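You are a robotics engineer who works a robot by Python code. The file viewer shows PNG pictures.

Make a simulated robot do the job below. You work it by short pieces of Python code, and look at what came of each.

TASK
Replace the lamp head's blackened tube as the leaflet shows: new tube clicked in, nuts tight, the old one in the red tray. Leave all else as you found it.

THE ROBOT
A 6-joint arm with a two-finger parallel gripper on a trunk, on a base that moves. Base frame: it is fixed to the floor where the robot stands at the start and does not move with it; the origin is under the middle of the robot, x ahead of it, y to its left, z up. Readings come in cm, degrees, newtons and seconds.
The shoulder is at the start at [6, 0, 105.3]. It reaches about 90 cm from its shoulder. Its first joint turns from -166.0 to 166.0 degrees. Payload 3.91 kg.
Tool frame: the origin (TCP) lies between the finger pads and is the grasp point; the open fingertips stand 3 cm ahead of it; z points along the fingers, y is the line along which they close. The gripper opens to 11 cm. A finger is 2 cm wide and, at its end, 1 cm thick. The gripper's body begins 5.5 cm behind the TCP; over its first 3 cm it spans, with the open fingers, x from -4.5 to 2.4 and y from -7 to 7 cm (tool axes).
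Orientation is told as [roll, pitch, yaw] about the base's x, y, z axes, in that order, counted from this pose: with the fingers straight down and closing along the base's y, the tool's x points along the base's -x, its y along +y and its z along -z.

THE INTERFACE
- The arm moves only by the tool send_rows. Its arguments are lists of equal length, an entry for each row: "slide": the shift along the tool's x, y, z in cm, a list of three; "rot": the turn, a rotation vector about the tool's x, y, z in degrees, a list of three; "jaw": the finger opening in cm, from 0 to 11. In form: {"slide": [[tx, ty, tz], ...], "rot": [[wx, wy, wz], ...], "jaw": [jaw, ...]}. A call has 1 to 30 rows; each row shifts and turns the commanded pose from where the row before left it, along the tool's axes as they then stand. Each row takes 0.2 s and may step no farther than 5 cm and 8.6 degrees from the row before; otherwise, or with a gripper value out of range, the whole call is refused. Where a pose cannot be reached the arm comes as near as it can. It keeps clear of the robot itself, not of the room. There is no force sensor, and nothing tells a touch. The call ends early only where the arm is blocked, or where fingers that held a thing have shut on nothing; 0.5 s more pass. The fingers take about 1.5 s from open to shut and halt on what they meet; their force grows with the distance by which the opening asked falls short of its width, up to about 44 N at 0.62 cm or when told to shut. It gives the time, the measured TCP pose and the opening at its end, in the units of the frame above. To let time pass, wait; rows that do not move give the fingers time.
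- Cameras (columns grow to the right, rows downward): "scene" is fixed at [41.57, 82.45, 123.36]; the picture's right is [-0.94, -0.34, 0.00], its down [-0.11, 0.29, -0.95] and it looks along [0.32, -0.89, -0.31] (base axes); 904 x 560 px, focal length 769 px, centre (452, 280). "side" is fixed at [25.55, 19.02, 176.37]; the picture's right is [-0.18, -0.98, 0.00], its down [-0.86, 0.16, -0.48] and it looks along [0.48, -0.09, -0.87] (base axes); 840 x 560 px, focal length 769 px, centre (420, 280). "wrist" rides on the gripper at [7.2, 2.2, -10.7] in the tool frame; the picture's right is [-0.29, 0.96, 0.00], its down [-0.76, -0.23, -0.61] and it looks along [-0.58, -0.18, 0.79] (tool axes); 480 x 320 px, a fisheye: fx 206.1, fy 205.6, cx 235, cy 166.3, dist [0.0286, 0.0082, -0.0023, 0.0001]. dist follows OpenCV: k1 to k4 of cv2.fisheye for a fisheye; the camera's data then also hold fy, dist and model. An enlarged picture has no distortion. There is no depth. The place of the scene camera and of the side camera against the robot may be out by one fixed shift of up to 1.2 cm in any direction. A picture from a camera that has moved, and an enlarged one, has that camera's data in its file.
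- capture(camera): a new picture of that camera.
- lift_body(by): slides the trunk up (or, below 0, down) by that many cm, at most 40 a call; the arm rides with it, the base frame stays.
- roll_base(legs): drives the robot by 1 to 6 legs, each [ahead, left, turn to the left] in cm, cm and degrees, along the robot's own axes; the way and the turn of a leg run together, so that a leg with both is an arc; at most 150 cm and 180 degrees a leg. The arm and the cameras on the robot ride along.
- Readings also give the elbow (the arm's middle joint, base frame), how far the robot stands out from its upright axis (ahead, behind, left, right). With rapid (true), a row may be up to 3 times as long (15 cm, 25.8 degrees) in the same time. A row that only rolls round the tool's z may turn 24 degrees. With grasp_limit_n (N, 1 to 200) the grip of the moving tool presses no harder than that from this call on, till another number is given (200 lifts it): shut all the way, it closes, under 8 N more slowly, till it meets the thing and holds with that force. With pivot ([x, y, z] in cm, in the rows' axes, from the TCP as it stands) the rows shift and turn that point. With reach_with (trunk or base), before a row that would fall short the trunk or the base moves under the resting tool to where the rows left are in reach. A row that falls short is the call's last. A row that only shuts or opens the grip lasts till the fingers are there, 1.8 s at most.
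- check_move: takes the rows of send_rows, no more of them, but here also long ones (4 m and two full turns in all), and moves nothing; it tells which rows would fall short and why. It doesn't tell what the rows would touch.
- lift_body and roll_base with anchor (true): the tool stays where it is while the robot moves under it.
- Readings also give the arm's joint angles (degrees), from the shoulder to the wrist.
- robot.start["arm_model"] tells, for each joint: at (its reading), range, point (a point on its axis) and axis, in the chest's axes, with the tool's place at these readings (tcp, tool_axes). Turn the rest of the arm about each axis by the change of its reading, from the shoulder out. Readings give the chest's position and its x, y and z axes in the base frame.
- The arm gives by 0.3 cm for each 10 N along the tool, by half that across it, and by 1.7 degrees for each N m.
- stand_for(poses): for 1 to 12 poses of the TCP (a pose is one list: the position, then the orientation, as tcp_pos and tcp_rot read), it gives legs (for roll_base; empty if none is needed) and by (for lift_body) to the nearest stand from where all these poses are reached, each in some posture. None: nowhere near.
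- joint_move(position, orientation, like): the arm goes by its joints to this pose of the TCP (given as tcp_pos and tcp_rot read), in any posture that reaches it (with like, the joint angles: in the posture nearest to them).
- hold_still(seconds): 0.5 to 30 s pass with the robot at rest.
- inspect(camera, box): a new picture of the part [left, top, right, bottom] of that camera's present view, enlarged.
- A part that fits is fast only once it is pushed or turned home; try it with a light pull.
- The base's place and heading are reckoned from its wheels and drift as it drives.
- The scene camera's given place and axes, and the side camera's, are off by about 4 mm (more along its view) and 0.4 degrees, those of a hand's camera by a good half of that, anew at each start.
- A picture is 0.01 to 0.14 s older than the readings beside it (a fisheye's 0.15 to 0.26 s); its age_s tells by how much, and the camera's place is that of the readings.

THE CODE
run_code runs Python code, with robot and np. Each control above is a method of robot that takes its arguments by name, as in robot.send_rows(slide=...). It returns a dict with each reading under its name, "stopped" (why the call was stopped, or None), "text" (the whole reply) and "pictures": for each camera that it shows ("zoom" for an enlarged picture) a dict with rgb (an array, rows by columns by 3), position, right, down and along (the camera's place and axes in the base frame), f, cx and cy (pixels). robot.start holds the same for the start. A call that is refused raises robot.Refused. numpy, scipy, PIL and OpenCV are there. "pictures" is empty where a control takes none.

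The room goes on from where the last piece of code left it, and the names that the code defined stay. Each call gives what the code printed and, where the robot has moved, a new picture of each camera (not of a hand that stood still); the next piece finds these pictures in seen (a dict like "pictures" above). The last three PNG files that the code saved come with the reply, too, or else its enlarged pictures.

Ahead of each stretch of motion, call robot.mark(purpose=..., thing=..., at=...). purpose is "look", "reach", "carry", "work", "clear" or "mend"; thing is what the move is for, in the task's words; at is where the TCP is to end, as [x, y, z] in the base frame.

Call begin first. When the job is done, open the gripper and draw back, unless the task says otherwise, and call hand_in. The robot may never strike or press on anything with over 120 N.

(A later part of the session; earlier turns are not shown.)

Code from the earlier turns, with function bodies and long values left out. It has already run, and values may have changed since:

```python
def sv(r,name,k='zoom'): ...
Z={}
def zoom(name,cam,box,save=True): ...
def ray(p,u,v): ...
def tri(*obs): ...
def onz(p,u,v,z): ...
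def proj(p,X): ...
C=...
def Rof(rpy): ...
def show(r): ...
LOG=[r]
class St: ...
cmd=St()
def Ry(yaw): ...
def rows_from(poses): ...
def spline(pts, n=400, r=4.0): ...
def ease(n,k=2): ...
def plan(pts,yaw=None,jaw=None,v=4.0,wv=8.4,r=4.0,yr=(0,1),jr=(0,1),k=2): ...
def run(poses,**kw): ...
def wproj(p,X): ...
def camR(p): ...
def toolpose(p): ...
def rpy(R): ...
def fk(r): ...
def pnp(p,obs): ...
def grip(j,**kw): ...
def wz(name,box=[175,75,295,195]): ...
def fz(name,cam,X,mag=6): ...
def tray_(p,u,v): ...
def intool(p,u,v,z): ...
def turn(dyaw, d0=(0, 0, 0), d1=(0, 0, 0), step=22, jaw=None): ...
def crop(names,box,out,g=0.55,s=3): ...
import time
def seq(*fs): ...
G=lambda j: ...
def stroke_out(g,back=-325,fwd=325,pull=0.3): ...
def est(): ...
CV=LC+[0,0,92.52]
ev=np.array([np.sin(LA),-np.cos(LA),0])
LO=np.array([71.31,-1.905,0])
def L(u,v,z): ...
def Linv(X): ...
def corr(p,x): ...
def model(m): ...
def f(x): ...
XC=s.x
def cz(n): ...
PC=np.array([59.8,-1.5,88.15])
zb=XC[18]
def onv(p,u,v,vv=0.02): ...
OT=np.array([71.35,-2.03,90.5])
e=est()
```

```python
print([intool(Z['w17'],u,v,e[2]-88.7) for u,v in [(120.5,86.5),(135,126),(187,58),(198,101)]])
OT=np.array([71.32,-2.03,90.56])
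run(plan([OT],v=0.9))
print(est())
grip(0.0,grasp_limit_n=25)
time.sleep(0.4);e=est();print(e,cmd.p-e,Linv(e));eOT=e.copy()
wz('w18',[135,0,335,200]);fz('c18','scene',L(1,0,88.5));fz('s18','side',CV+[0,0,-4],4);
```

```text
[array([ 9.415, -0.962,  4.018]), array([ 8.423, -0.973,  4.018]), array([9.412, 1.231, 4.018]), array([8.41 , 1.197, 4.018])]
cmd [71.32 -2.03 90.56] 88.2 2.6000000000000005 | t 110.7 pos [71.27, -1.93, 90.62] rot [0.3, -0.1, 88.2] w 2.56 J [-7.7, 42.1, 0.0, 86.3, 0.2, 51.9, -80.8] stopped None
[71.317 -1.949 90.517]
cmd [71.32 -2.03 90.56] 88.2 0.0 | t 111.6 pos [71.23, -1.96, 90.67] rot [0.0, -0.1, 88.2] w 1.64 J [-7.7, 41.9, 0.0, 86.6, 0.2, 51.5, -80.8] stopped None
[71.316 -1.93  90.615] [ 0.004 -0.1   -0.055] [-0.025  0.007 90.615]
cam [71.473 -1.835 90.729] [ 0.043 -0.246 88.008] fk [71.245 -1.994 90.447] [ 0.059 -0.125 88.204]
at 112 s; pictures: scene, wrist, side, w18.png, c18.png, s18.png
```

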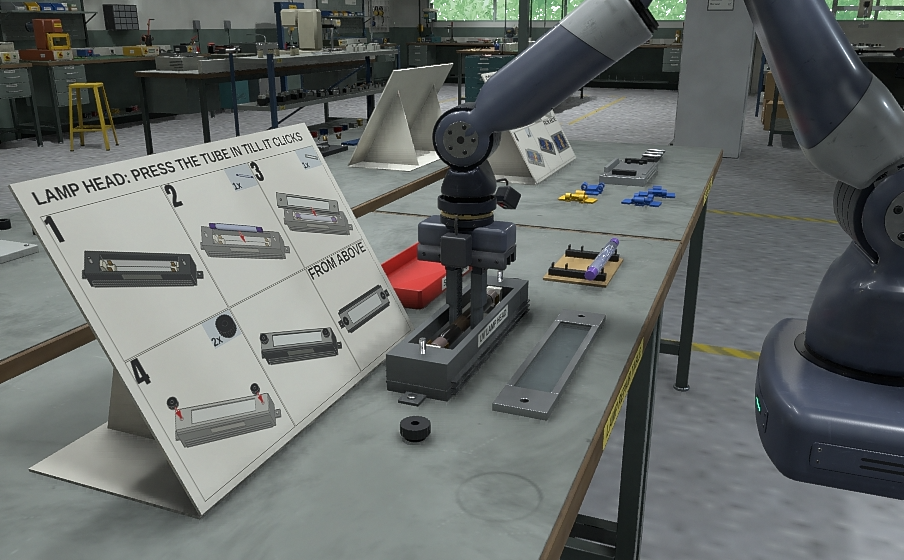

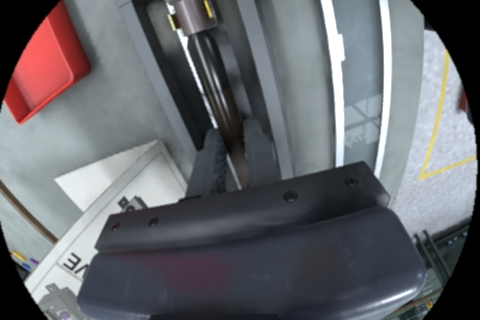

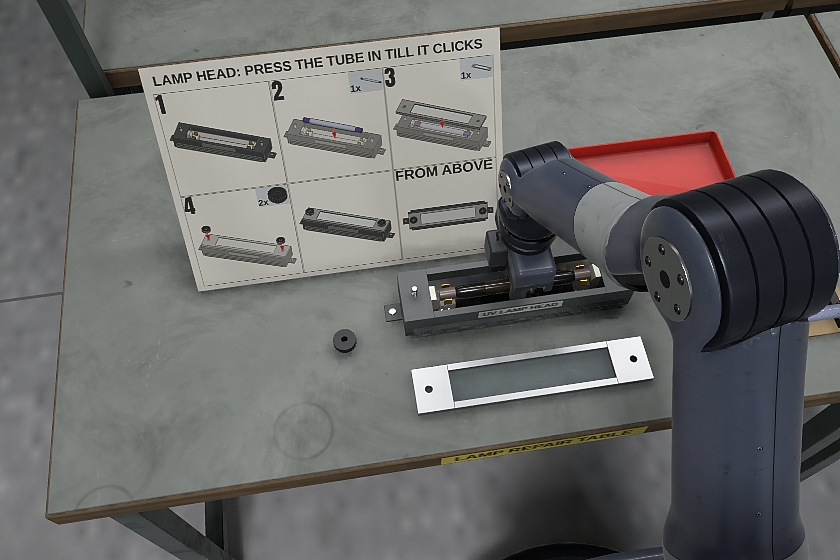

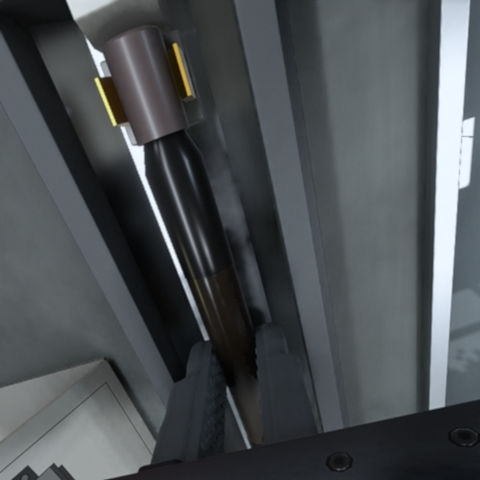

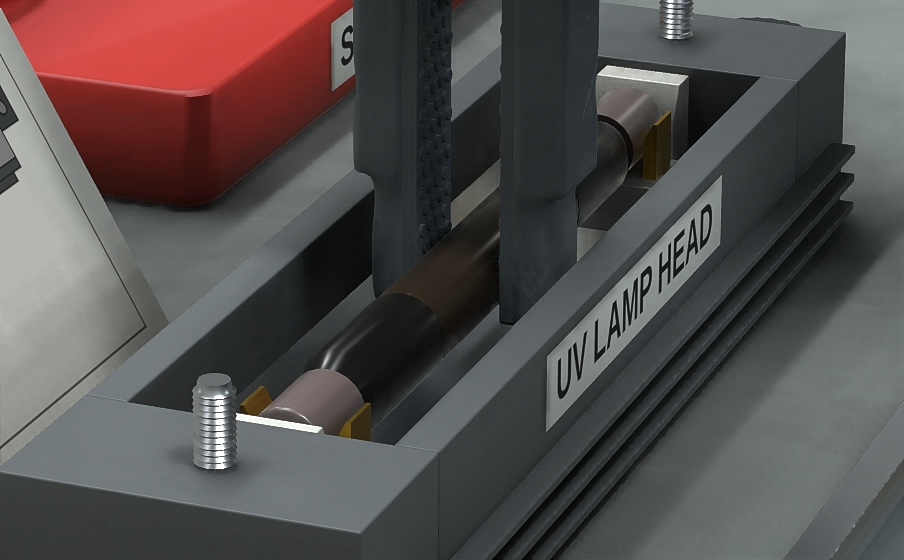

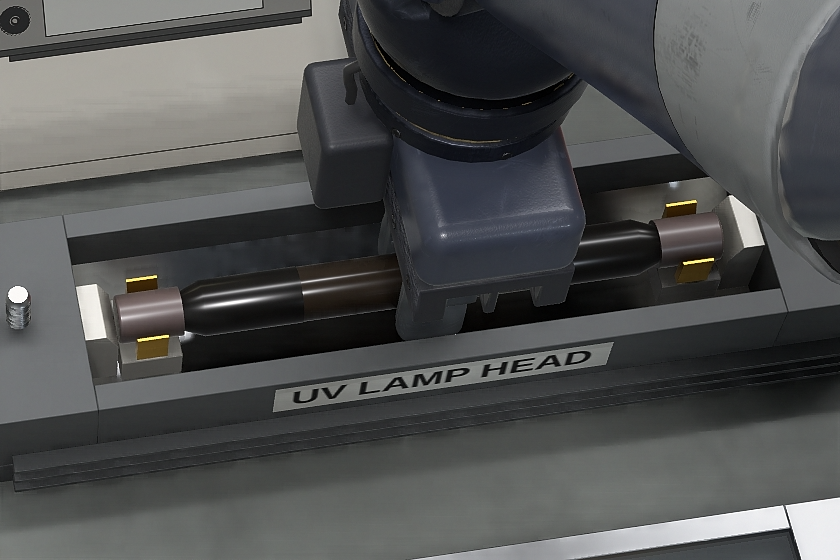

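```python
robot.mark(purpose='work',thing='old tube',at=(OT+[0,0,1.1]).tolist())
run(plan([OT+[0,0,1.1]],v=0.22,k=1))
time.sleep(0.4);e=est();print(e,cmd.p-e,Linv(e))
wz('w19',[135,0,335,200]);fz('c19','scene',L(1,0,88.5));fz('s19','side',CV+[0,0,-4],4);
```

```text
cmd [71.32 -2.03 91.66] 88.2 0.0 | t 113.3 pos [71.33, -2.02, 91.65] rot [0.1, -0.1, 88.2] w 1.63 J [-7.7, 40.7, 0.0, 86.3, 0.2, 53.0, -80.8] stopped None
[71.318 -2.019 91.613] [ 0.002 -0.011  0.047] [-0.113  0.012 91.613]
cam [71.383 -2.041 91.654] [ 0.055 -0.286 88.153] fk [71.24  -1.996 91.535] [ 0.065 -0.122 88.208]
at 113 s; pictures: scene, wrist, side, w19.png, c19.png, s19.png
```

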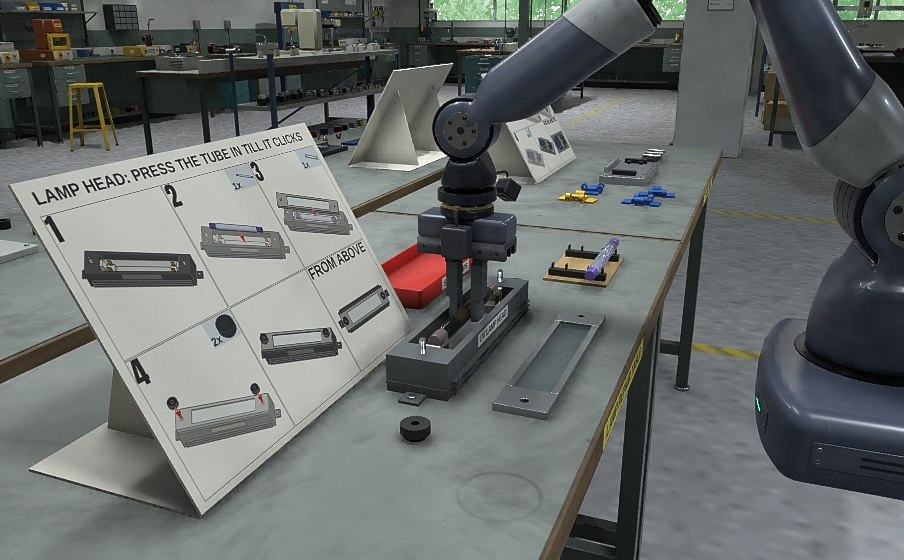

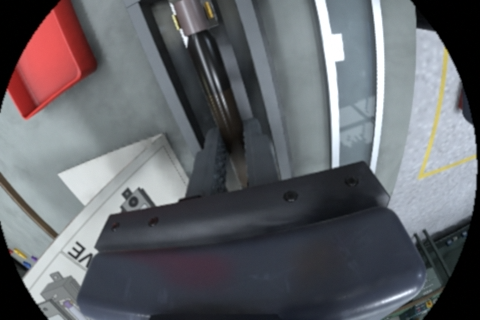

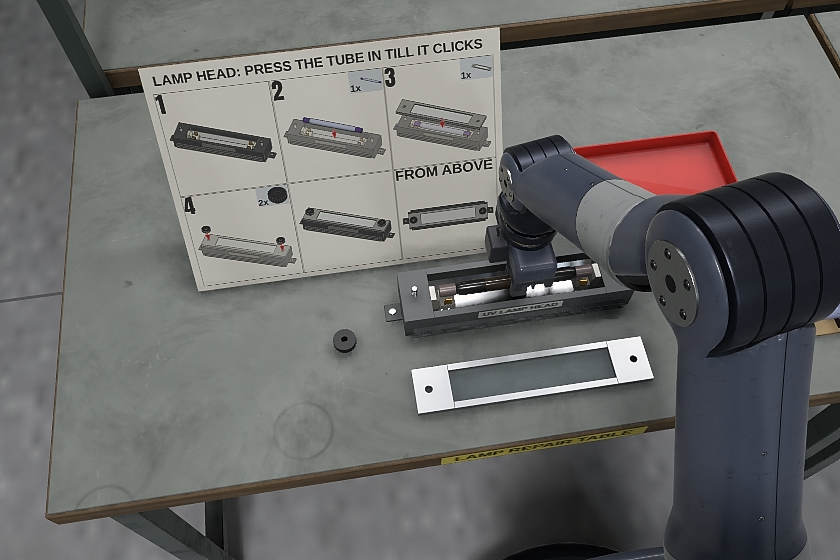

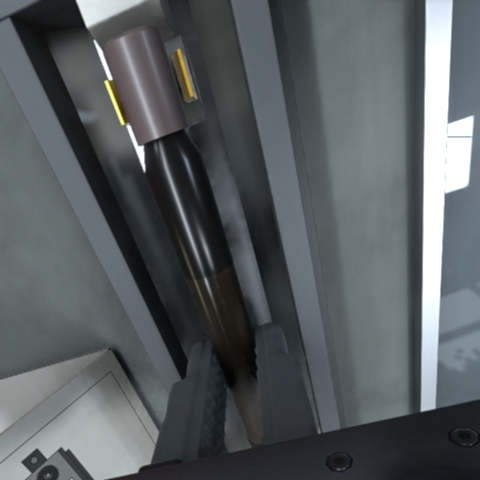

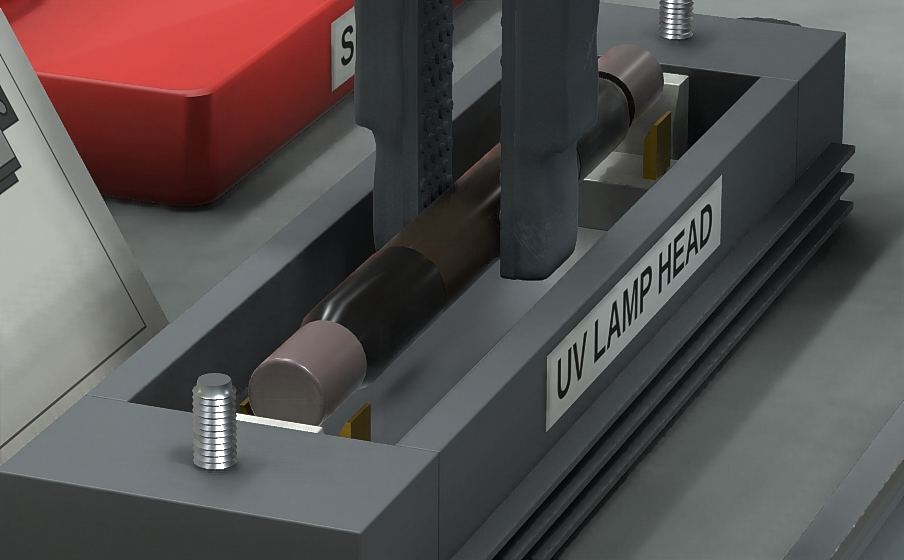

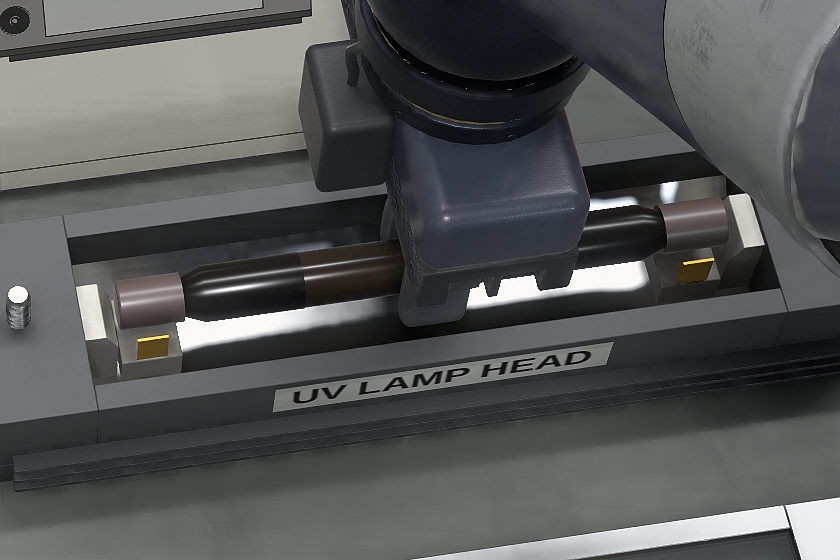

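```python
X,er=tri((cz('sTr'),122,402),(cz('c19'),197,95));print(X,er)
X2,er=tri((cz('sTr'),781,314),(cz('c10'),343,192));print(X2,er)
cs=np.array([onz(cz('sTr'),u,v,X[2]) for u,v in [(59,175),(690,99),(781,314),(122,402)]]);print(cs,cs.mean(0))
d=cs[0]+cs[3]-cs[1]-cs[2];ty=np.degrees(np.arctan2(d[1],d[0]));print(ty)
TR=np.r_[cs.mean(0)[:2],88.65]
ps=plan([OT+[0,0,6.3],TR+[0,0,7],TR],yaw=ty,v=3.0,r=3,k=4)
c=robot.check_move(**rows_from(ps));print(len(ps),c['text'])
if 'every row' in c['text'] and abs(TR[0]-86.2)<1 and abs(TR[1]+24)<1:
    robot.mark(purpose='carry',thing='old tube',at=TR.tolist())
    run(ps)
    time.sleep(0.4);e=est();print(e,cmd.p-e)
    wz('w20',[135,0,335,200]);fz('c20','scene',TR-[0,0,1]);fz('s20','side',TR+[0,0,-3],4);
```

```text
[ 81.342 -11.3    87.755] [0.049, 0.049]
[ 80.439 -36.663  87.849] [0.066, 0.066]
[[ 91.967 -11.812  87.755]
 [ 90.883 -37.178  87.755]
 [ 80.42  -36.714  87.755]
 [ 81.285 -11.3    87.755]] [ 86.139 -24.251  87.755]
87.80157170565487
17 every row is in reach
cmd [ 86.139 -24.251  88.65 ] 87.8 0.0 | t 117.6 pos [86.11, -24.09, 88.61] rot [0.2, 0.2, 87.8] w 1.63 J [14.5, 65.9, 0.0, 42.8, -0.2, 71.3, -102.3] stopped None
[ 86.114 -24.142  88.65 ] [ 0.025 -0.109 -0.   ]
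cam [ 86.21  -24.033  88.596] [-0.046  0.041 87.661] fk [ 86.021 -24.304  88.745] [ 0.103  0.186 87.694]
at 118 s; pictures: scene, wrist, side, w20.png, c20.png, s20.png
```

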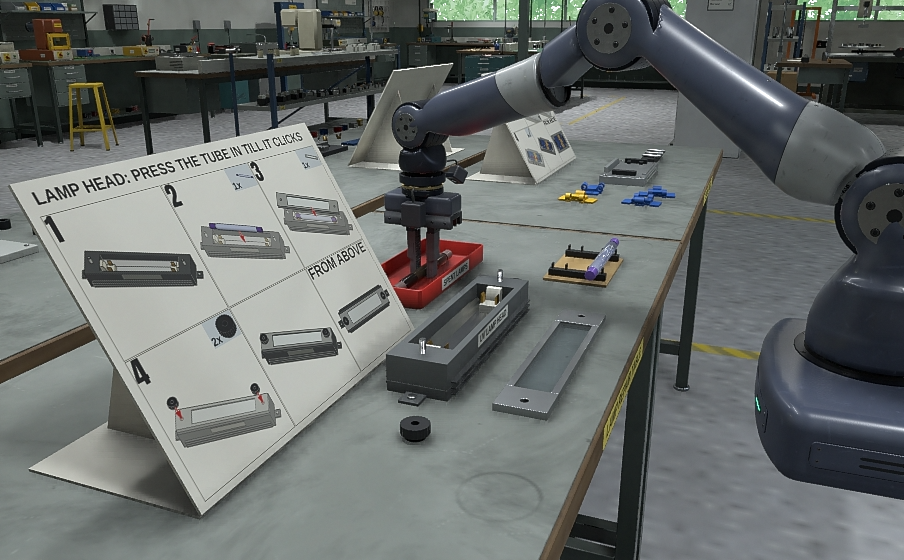

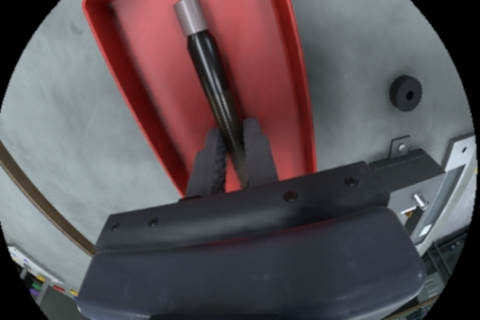

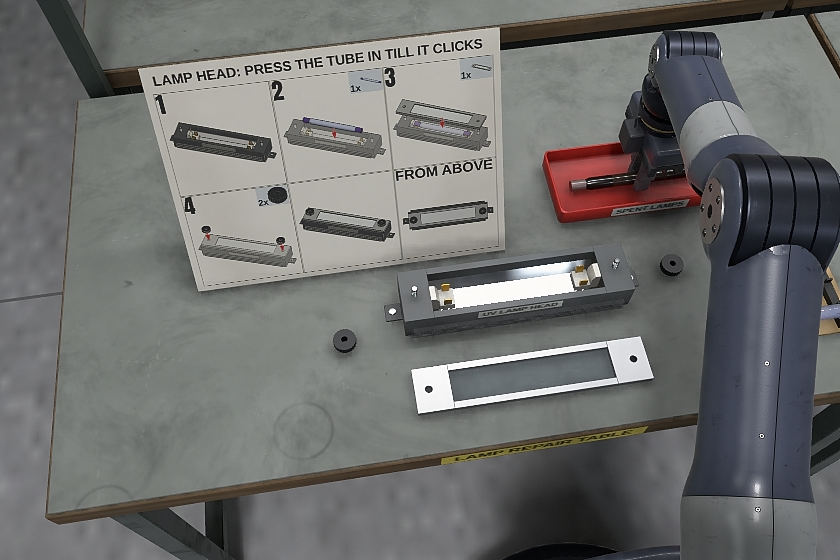

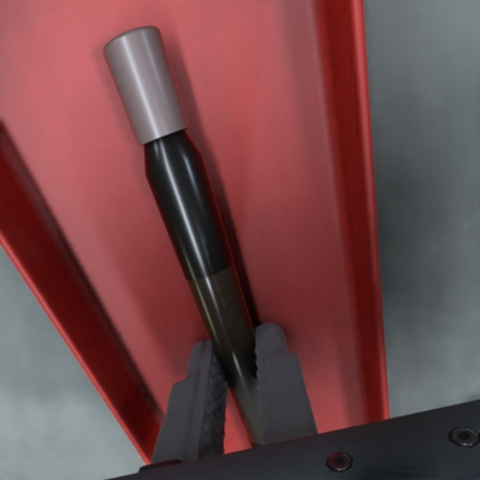

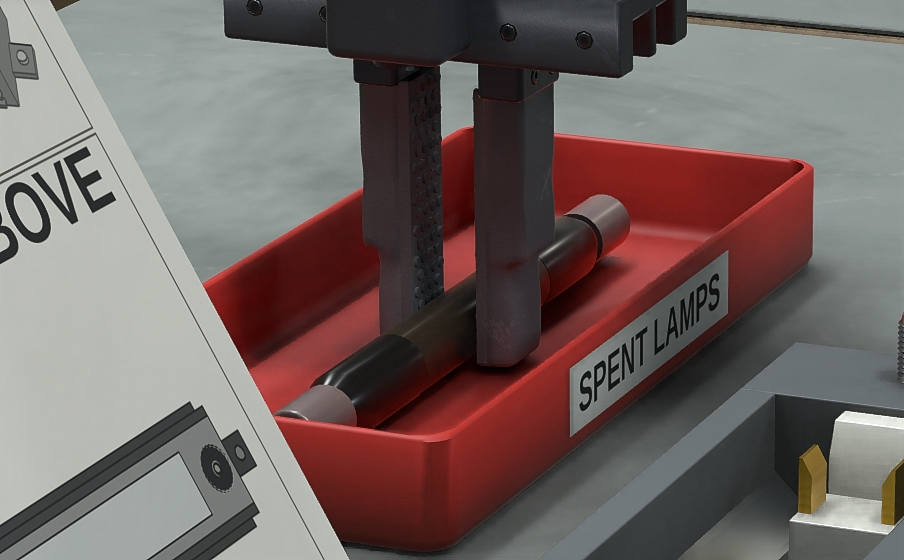

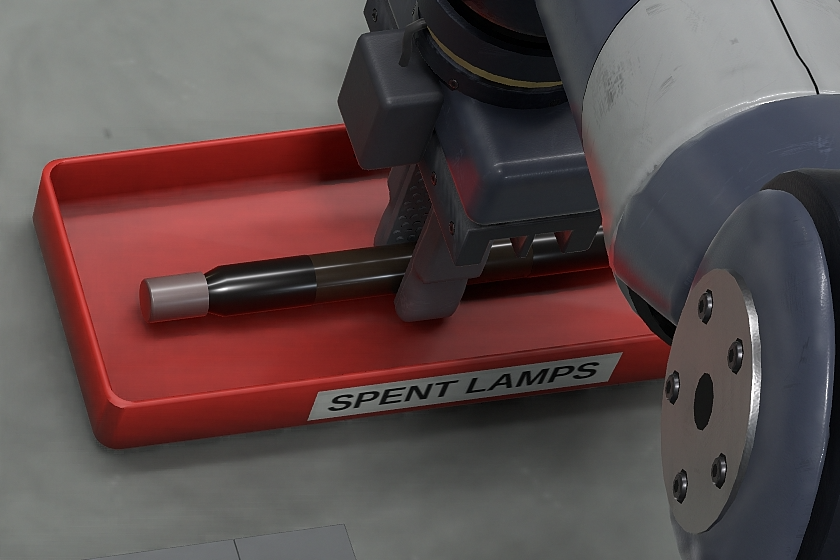

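```python
TL,er=tri((cz('sT'),179,431),(cz('cT'),478,364));print(TL,er)
print('side axis pts',onz(cz('sT'),830,338,TL[2]),onz(cz('sT'),400,401,TL[2]))
print('scene right end',onz(cz('cT'),629,163,TL[2]))
a=onz(Z['wT'],408,198.5,TL[2]);b=onz(Z['wT'],51,285,TL[2]);print('wrist',a,b,np.linalg.norm(a-b),(a+b)/2,np.degrees(np.arctan2(*(a-b)[1::-1])))
q=onz(cz('sT'),830,338,TL[2]);d=(TL-q)/np.linalg.norm(TL-q);print(np.degrees(np.arctan2(d[1],d[0])),TL-10*d)
for n in ('peg1','peg2','peg3','peg4','rackLf','rackLn'):
    a,b=C[n];print(n,tri((cz(a[0]),*a[1:]),(cz(b[0]),*b[1:])))
fz('cE','scene',L(-4,0,88.5));fz('sE','side',CV+[0,0,-4],4);
```

```text
[ 60.587 -27.552  87.352] [0.022, 0.022]
side axis pts [ 60.063 -42.094  87.352] [ 60.391 -32.443  87.352]
scene right end [ 59.863 -47.594  87.352]
wrist [ 60.706 -27.687  87.352] [ 60.059 -47.418  87.352] 19.741856294632854 [ 60.382 -37.552  87.352] 88.12135593161499
87.93859829817016 [ 60.227 -37.545  87.352]
peg1 (array([ 67.231, -32.22 ,  87.361]), [0.0, 0.0])
peg2 (array([ 65.053, -32.132,  87.368]), [0.001, 0.001])
peg3 (array([ 66.858, -43.156,  87.381]), [0.009, 0.009])
peg4 (array([ 64.693, -43.074,  87.403]), [0.014, 0.014])
rackLf (array([ 68.237, -30.118,  85.321]), [0.058, 0.058])
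rackLn (array([ 58.396, -29.871,  85.342]), [0.01, 0.01])
at 118 s; pictures: cE.png, sE.png
```

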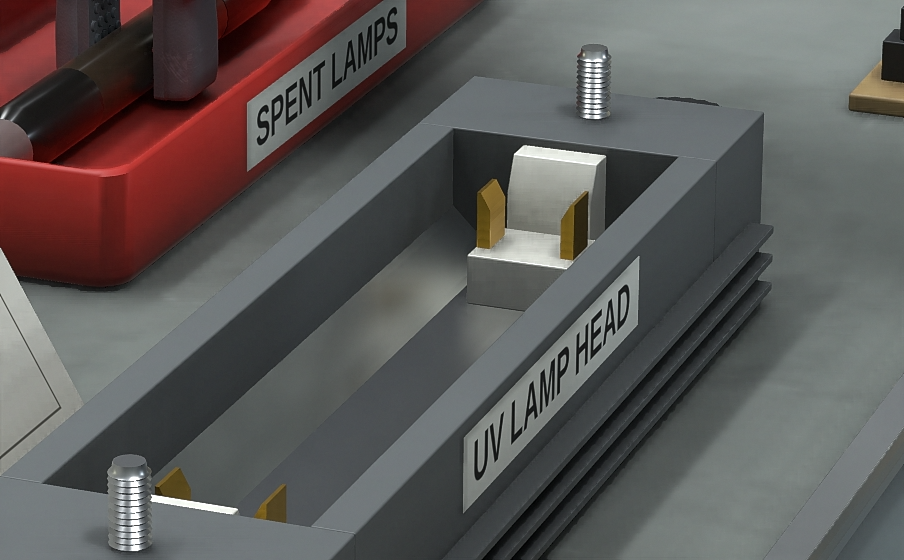

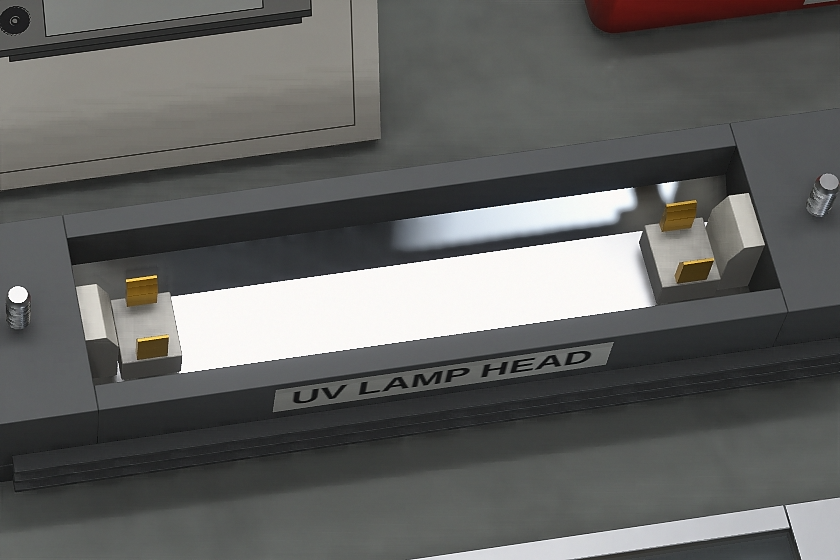

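```python
run([(TR-[0,0,0.14],cmd.yaw,0.0),(TR-[0,0,0.25],cmd.yaw,0.0)])
robot.mark(purpose='clear',thing='old tube',at=(TR+[0,0,5]).tolist())
grip(3.4)
NT=np.array([60.3,-37.67,89.78])
robot.mark(purpose='reach',thing='new tube',at=NT.tolist())
run(plan([TR+[0,0,6],NT+[0,0,5],NT],yaw=88.1,v=3.6,r=3,k=3))
time.sleep(0.5);e=est();print(e,cmd.p-e)
wz('w21',[135,0,335,200]);fz('c21','scene',NT-[0,0,1]);fz('s21','side',TR+[0,0,-3],4);
```

```text
cmd [ 86.139 -24.251  88.4  ] 87.8 0.0 | t 118.3 pos [86.19, -24.17, 88.54] rot [0.2, 0.1, 87.7] w 1.63 J [14.5, 66.2, 0.0, 42.5, -0.1, 71.3, -102.4] stopped None
cmd [ 86.139 -24.251  88.4  ] 87.8 3.4 | t 118.9 pos [86.09, -24.11, 88.43] rot [0.3, 0.1, 87.7] w 3.37 J [14.5, 66.2, 0.0, 42.7, -0.1, 71.2, -102.4] stopped None
cmd [ 60.3  -37.67  89.78] 88.1 3.4 | t 122.1 pos [60.31, -37.58, 89.85] rot [0.2, 0.1, 87.7] w 3.37 J [39.8, 41.9, 0.0, 88.3, -0.1, 49.8, -127.6] stopped None
[ 60.306 -37.583  89.843] [-0.006 -0.087 -0.063]
cam [ 60.291 -37.581  89.757] [ 0.084 -0.085 87.627] fk [ 60.318 -37.589  89.922] [ 0.07   0.044 87.693]
at 122 s; pictures: scene, wrist, side, w21.png, c21.png, s21.png
```

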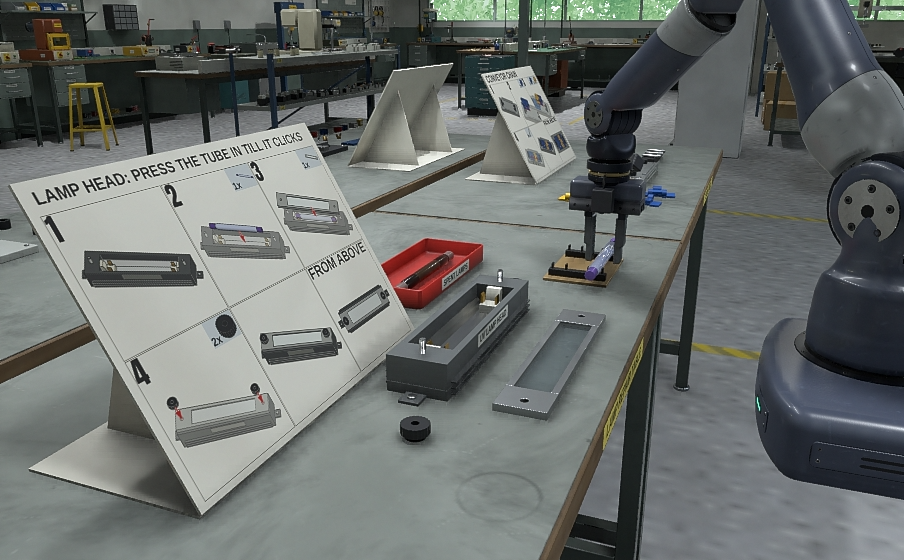

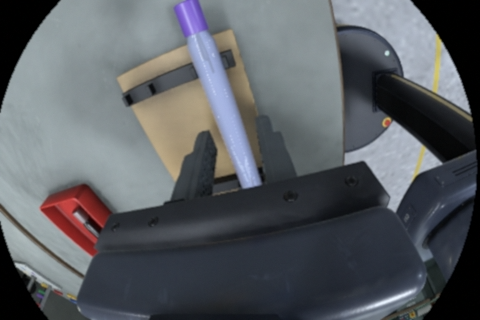

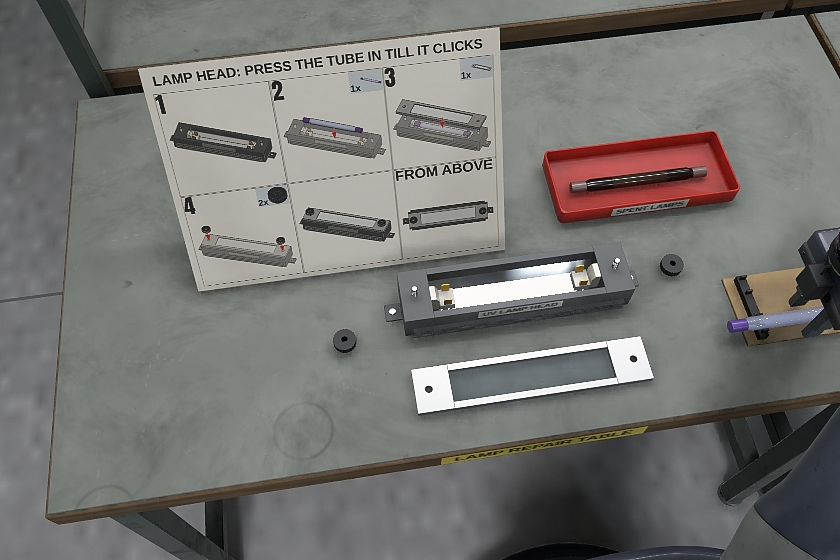

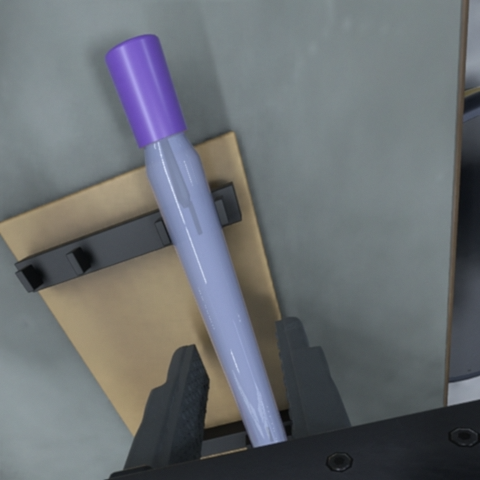

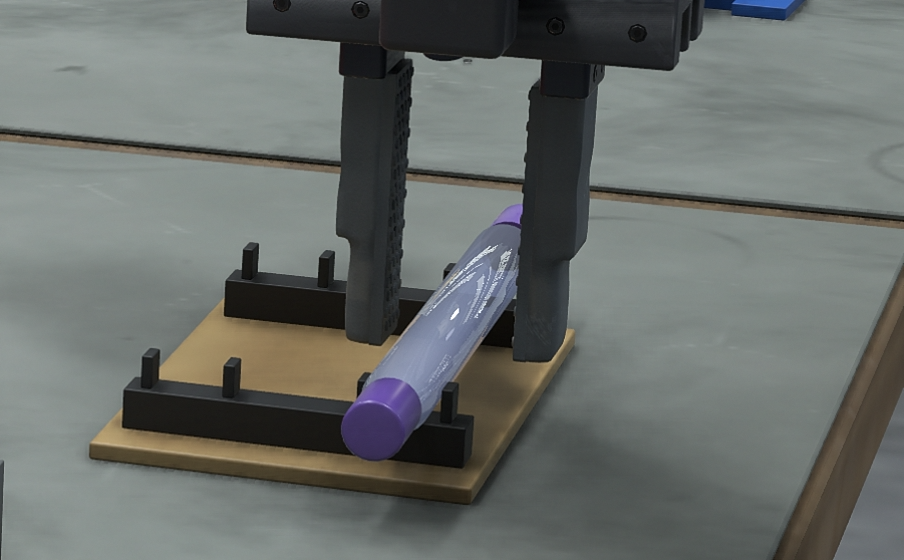

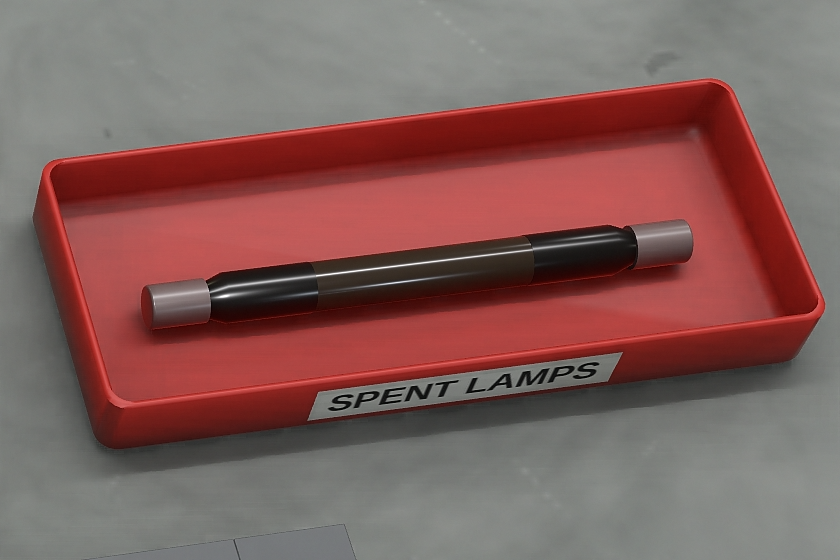

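```python
run([(NT-[0,0.03,0.15],cmd.yaw,2.9),(NT-[0,0.03,0.15],cmd.yaw,0.0)],grasp_limit_n=25)
time.sleep(0.3);e=est();print(e,cmd.p-e);wz('w22a',[135,0,335,200])
assert 1.5<LOG[-1]['width']<1.9
robot.mark(purpose='carry',thing='new tube',at=(OT+[0,0,2.2]).tolist())
run(plan([NT+[0,0,7.6],OT+[-0.3,-0.5,6.6],OT+[0,0,4],OT+[0,0,2.2]],yaw=88.25,v=3.6,r=3,k=3))
time.sleep(0.5);e=est();print(e,cmd.p-e,Linv(e))
wz('w22',[135,0,335,200]);fz('c22','scene',L(1,0,89.5));fz('s22','side',CV+[0,0,-4],4);
```

```text
cmd [ 60.3  -37.7   89.63] 88.1 0.0 | t 123.3 pos [60.28, -37.67, 89.82] rot [0.1, 0.1, 88.2] w 1.67 J [39.8, 42.1, 0.0, 88.3, -0.1, 49.6, -128.1] stopped None
[ 60.387 -37.653  89.731] [-0.087 -0.047 -0.101]
cam [ 60.529 -37.685  89.632] [-0.029 -0.078 88.053] fk [ 60.352 -37.604  89.741] [ 0.082  0.038 88.199]
cmd [71.32 -2.03 92.76] 88.2 0.0 | t 127.1 pos [71.39, -1.94, 92.95] rot [0.2, 0.1, 88.2] w 1.67 J [-7.9, 39.7, 0.0, 85.5, 0.0, 55.0, -80.4] stopped None
[71.437 -1.898 92.926] [-0.117 -0.132 -0.166] [ 0.012  0.126 92.926]
cam [71.537 -1.832 92.857] [ 0.105 -0.091 88.032] fk [71.383 -1.921 92.972] [ 0.236  0.069 88.134]
at 127 s; pictures: scene, wrist, side, w22.png, c22.png, s22.png
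```

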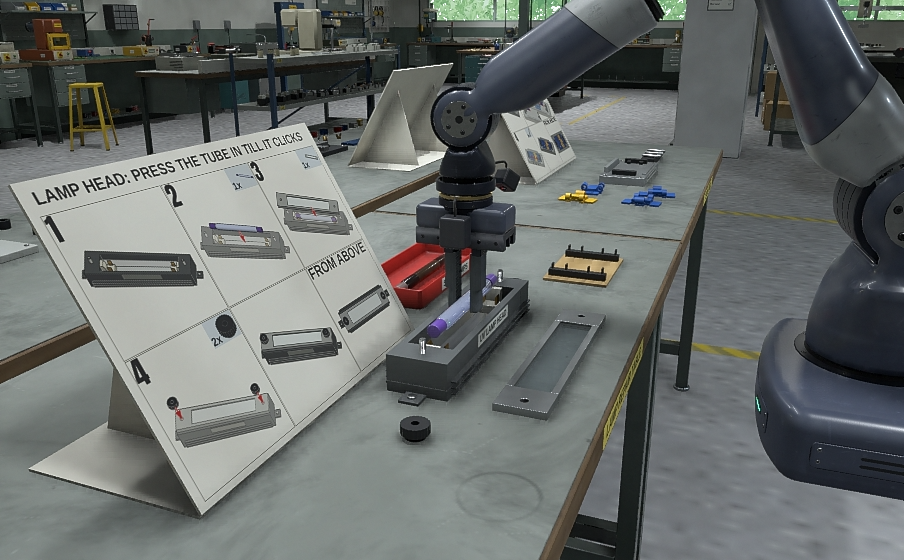

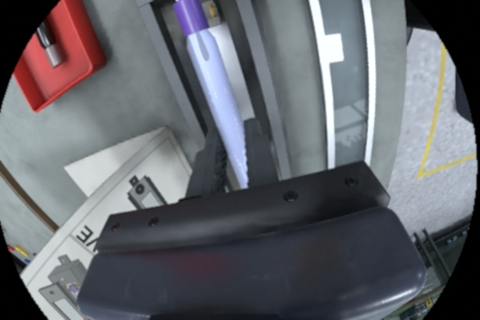

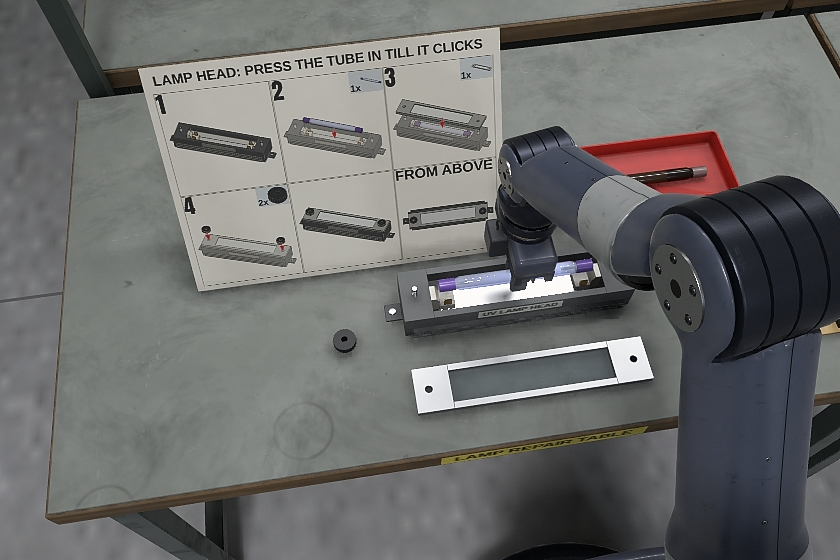

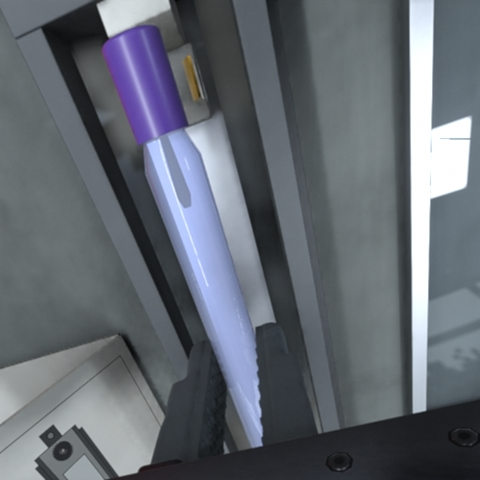

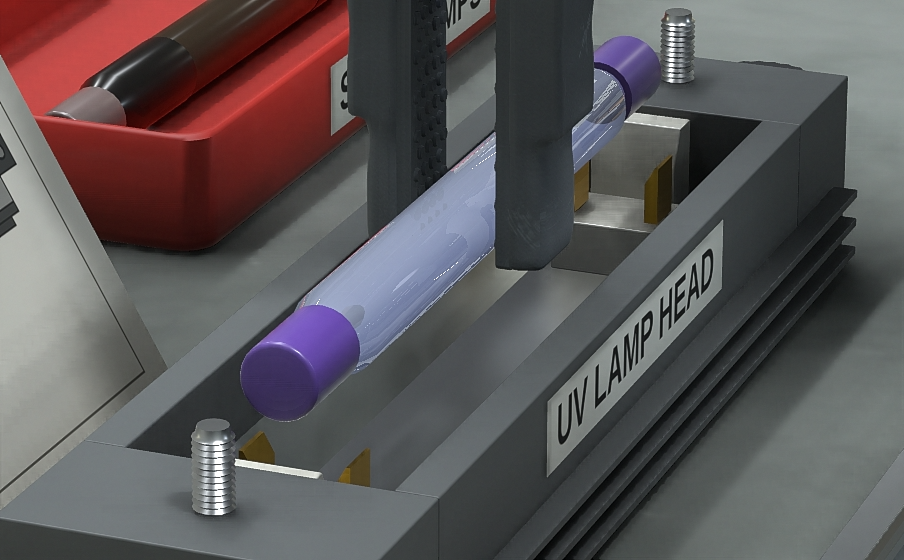

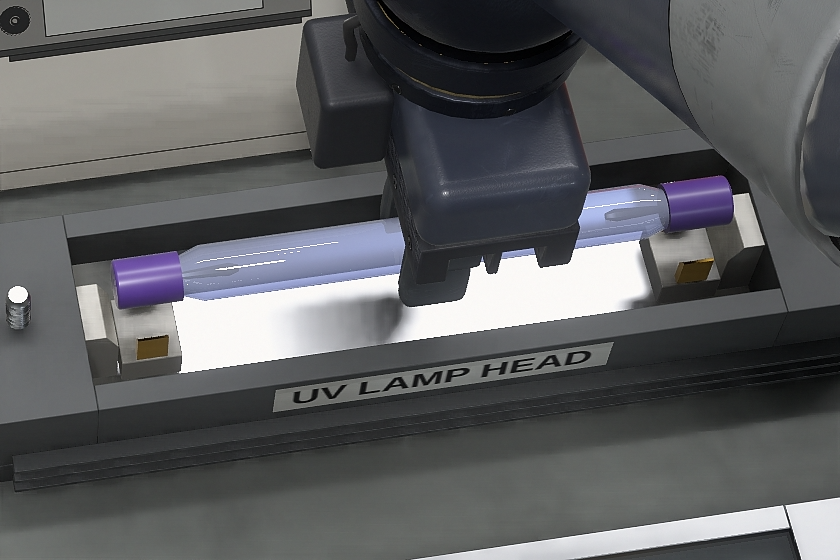

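```python
for a,b in [(('s22',115,283.5),('c22',279.5,381.5)),(('s22',729,199.5),('c22',631,66)),(('s19',119,305),('c19',287,394)),(('s19',723,220.5),('c19',634,73))]:
    X,er=tri((cz(a[0]),*a[1:]),(cz(b[0]),*b[1:]));print(Linv(X),er)
```

```text
[10.051  0.086 90.532] [0.033, 0.033]
[-9.961  0.044 90.559] [0.007, 0.007]
[ 9.929 -0.019 89.312] [0.001, 0.001]
[-9.968 -0.06  89.363] [0.013, 0.013]
at 127 s; pictures: none, as the robot has not moved
```

```python
ST=np.array([71.24,-2.06,90.41])
robot.mark(purpose='work',thing='new tube',at=ST.tolist())
run([(ST+[0.04,0.01,2.0],cmd.yaw,0)]+[(ST+[0,0,z],cmd.yaw,0) for z in (1.5,1.05,0.7,0.4,0.15,-0.1,-0.3,-0.5)])
time.sleep(0.5);e=est();print(e,cmd.p-e,Linv(e))
wz('w23',[135,0,335,200]);fz('c23','scene',L(1,0,88.5));fz('s23','side',CV+[0,0,-4],4);
```

```text
cmd [71.24 -2.06 89.91] 88.2 0 | t 129.1 pos [71.31, -1.96, 90.62] rot [0.0, 0.1, 88.2] w 1.67 J [-7.8, 42.0, 0.0, 86.5, -0.1, 51.5, -80.5] stopped None
[71.358 -1.931 90.571] [-0.118 -0.129 -0.661] [-0.025  0.048 90.571]
cam [71.361 -1.909 90.418] [-0.063 -0.131 88.175] fk [71.402 -1.925 90.675] [-0.008  0.106 88.196]
at 129 s; pictures: scene, wrist, side, w23.png, c23.png, s23.png
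```

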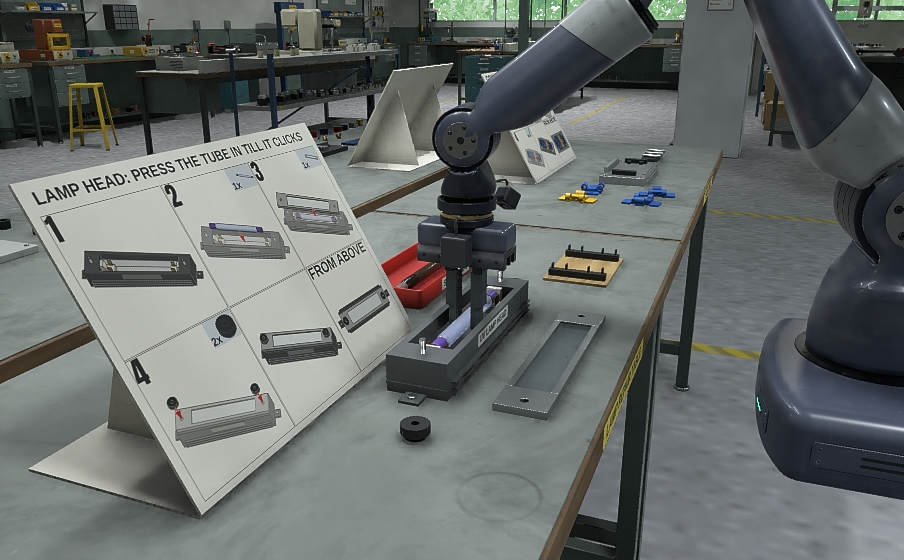

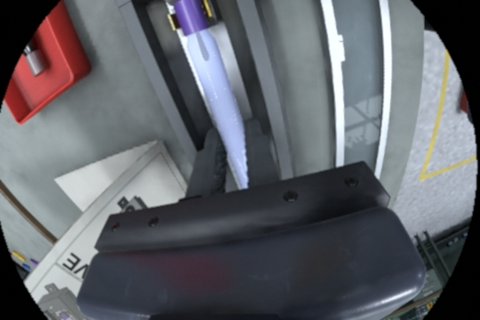

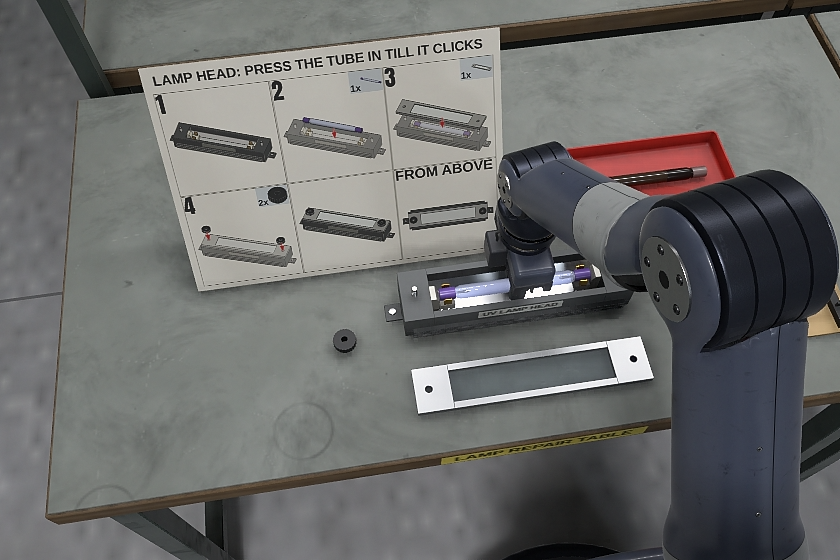

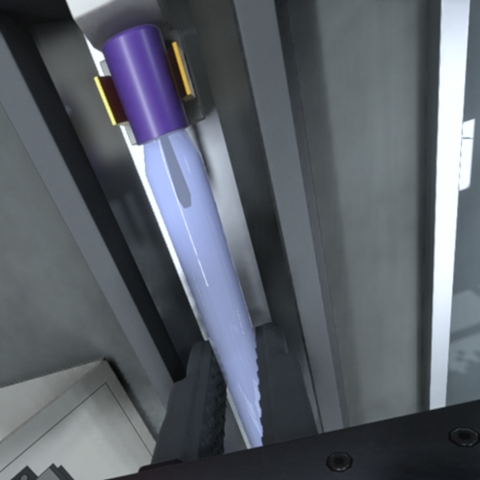

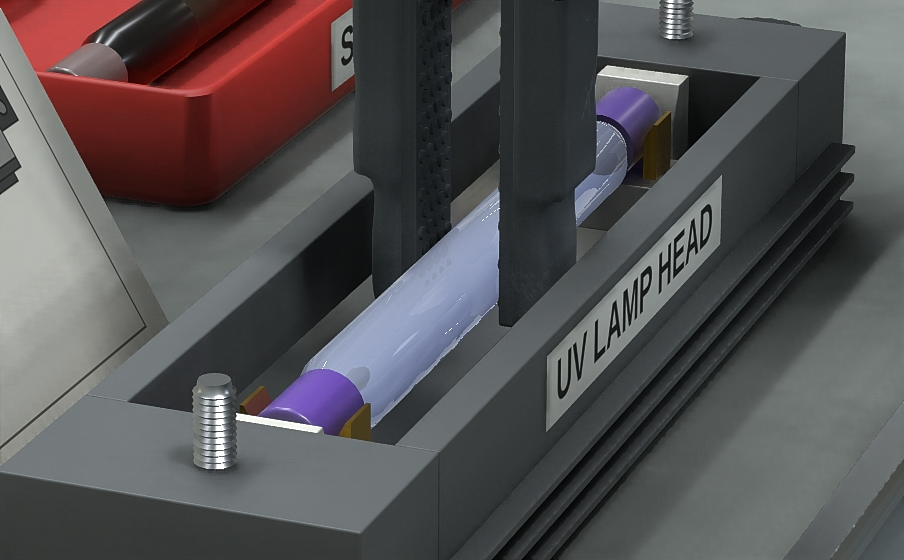

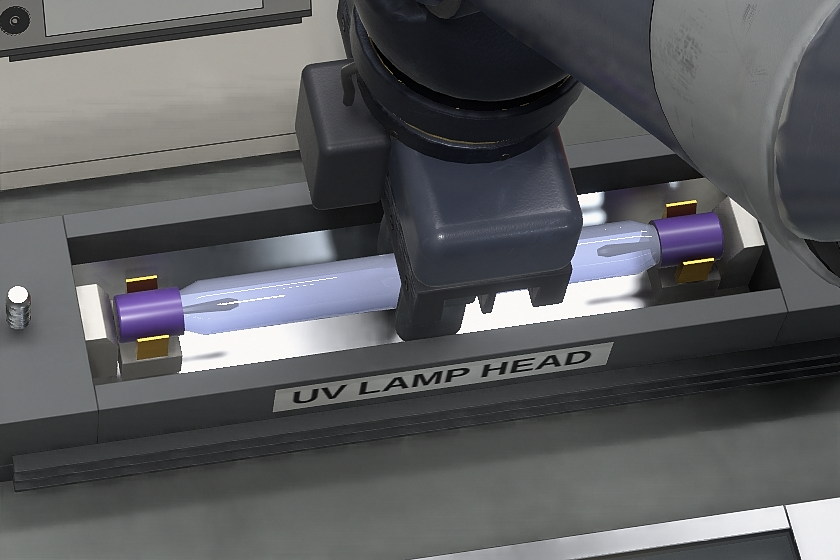

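```python
run([(ST+[0,0,z],cmd.yaw,0) for z in (-0.15,0.1,0.23)])
time.sleep(0.6);e=est();print(e,cmd.p-e,Linv(e))
wz('w24',[135,0,335,200]);fz('c24','scene',L(1,0,88.5));fz('s24','side',CV+[0,0,-4],4);
crop(['c18','c23','c24'],[230,330,400,450],'k.png',g=0.8,s=3);crop(['c18','c23','c24'],[550,60,720,190],'k2.png',g=0.8,s=3)
```

```text
cmd [71.24 -2.06 90.64] 88.2 0 | t 129.9 pos [71.32, -1.96, 90.62] rot [0.1, 0.1, 88.2] w 1.67 J [-7.8, 41.9, 0.0, 86.5, -0.1, 51.6, -80.5] stopped None
[71.35  -1.949 90.515] [-0.11  -0.111  0.125] [-0.043  0.042 90.515]
cam [71.371 -1.914 90.411] [ 0.043 -0.101 88.174] fk [71.361 -1.973 90.513] [ 0.038  0.113 88.191]
at 130 s; pictures: scene, wrist, side, s24.png, k.png, k2.png
```

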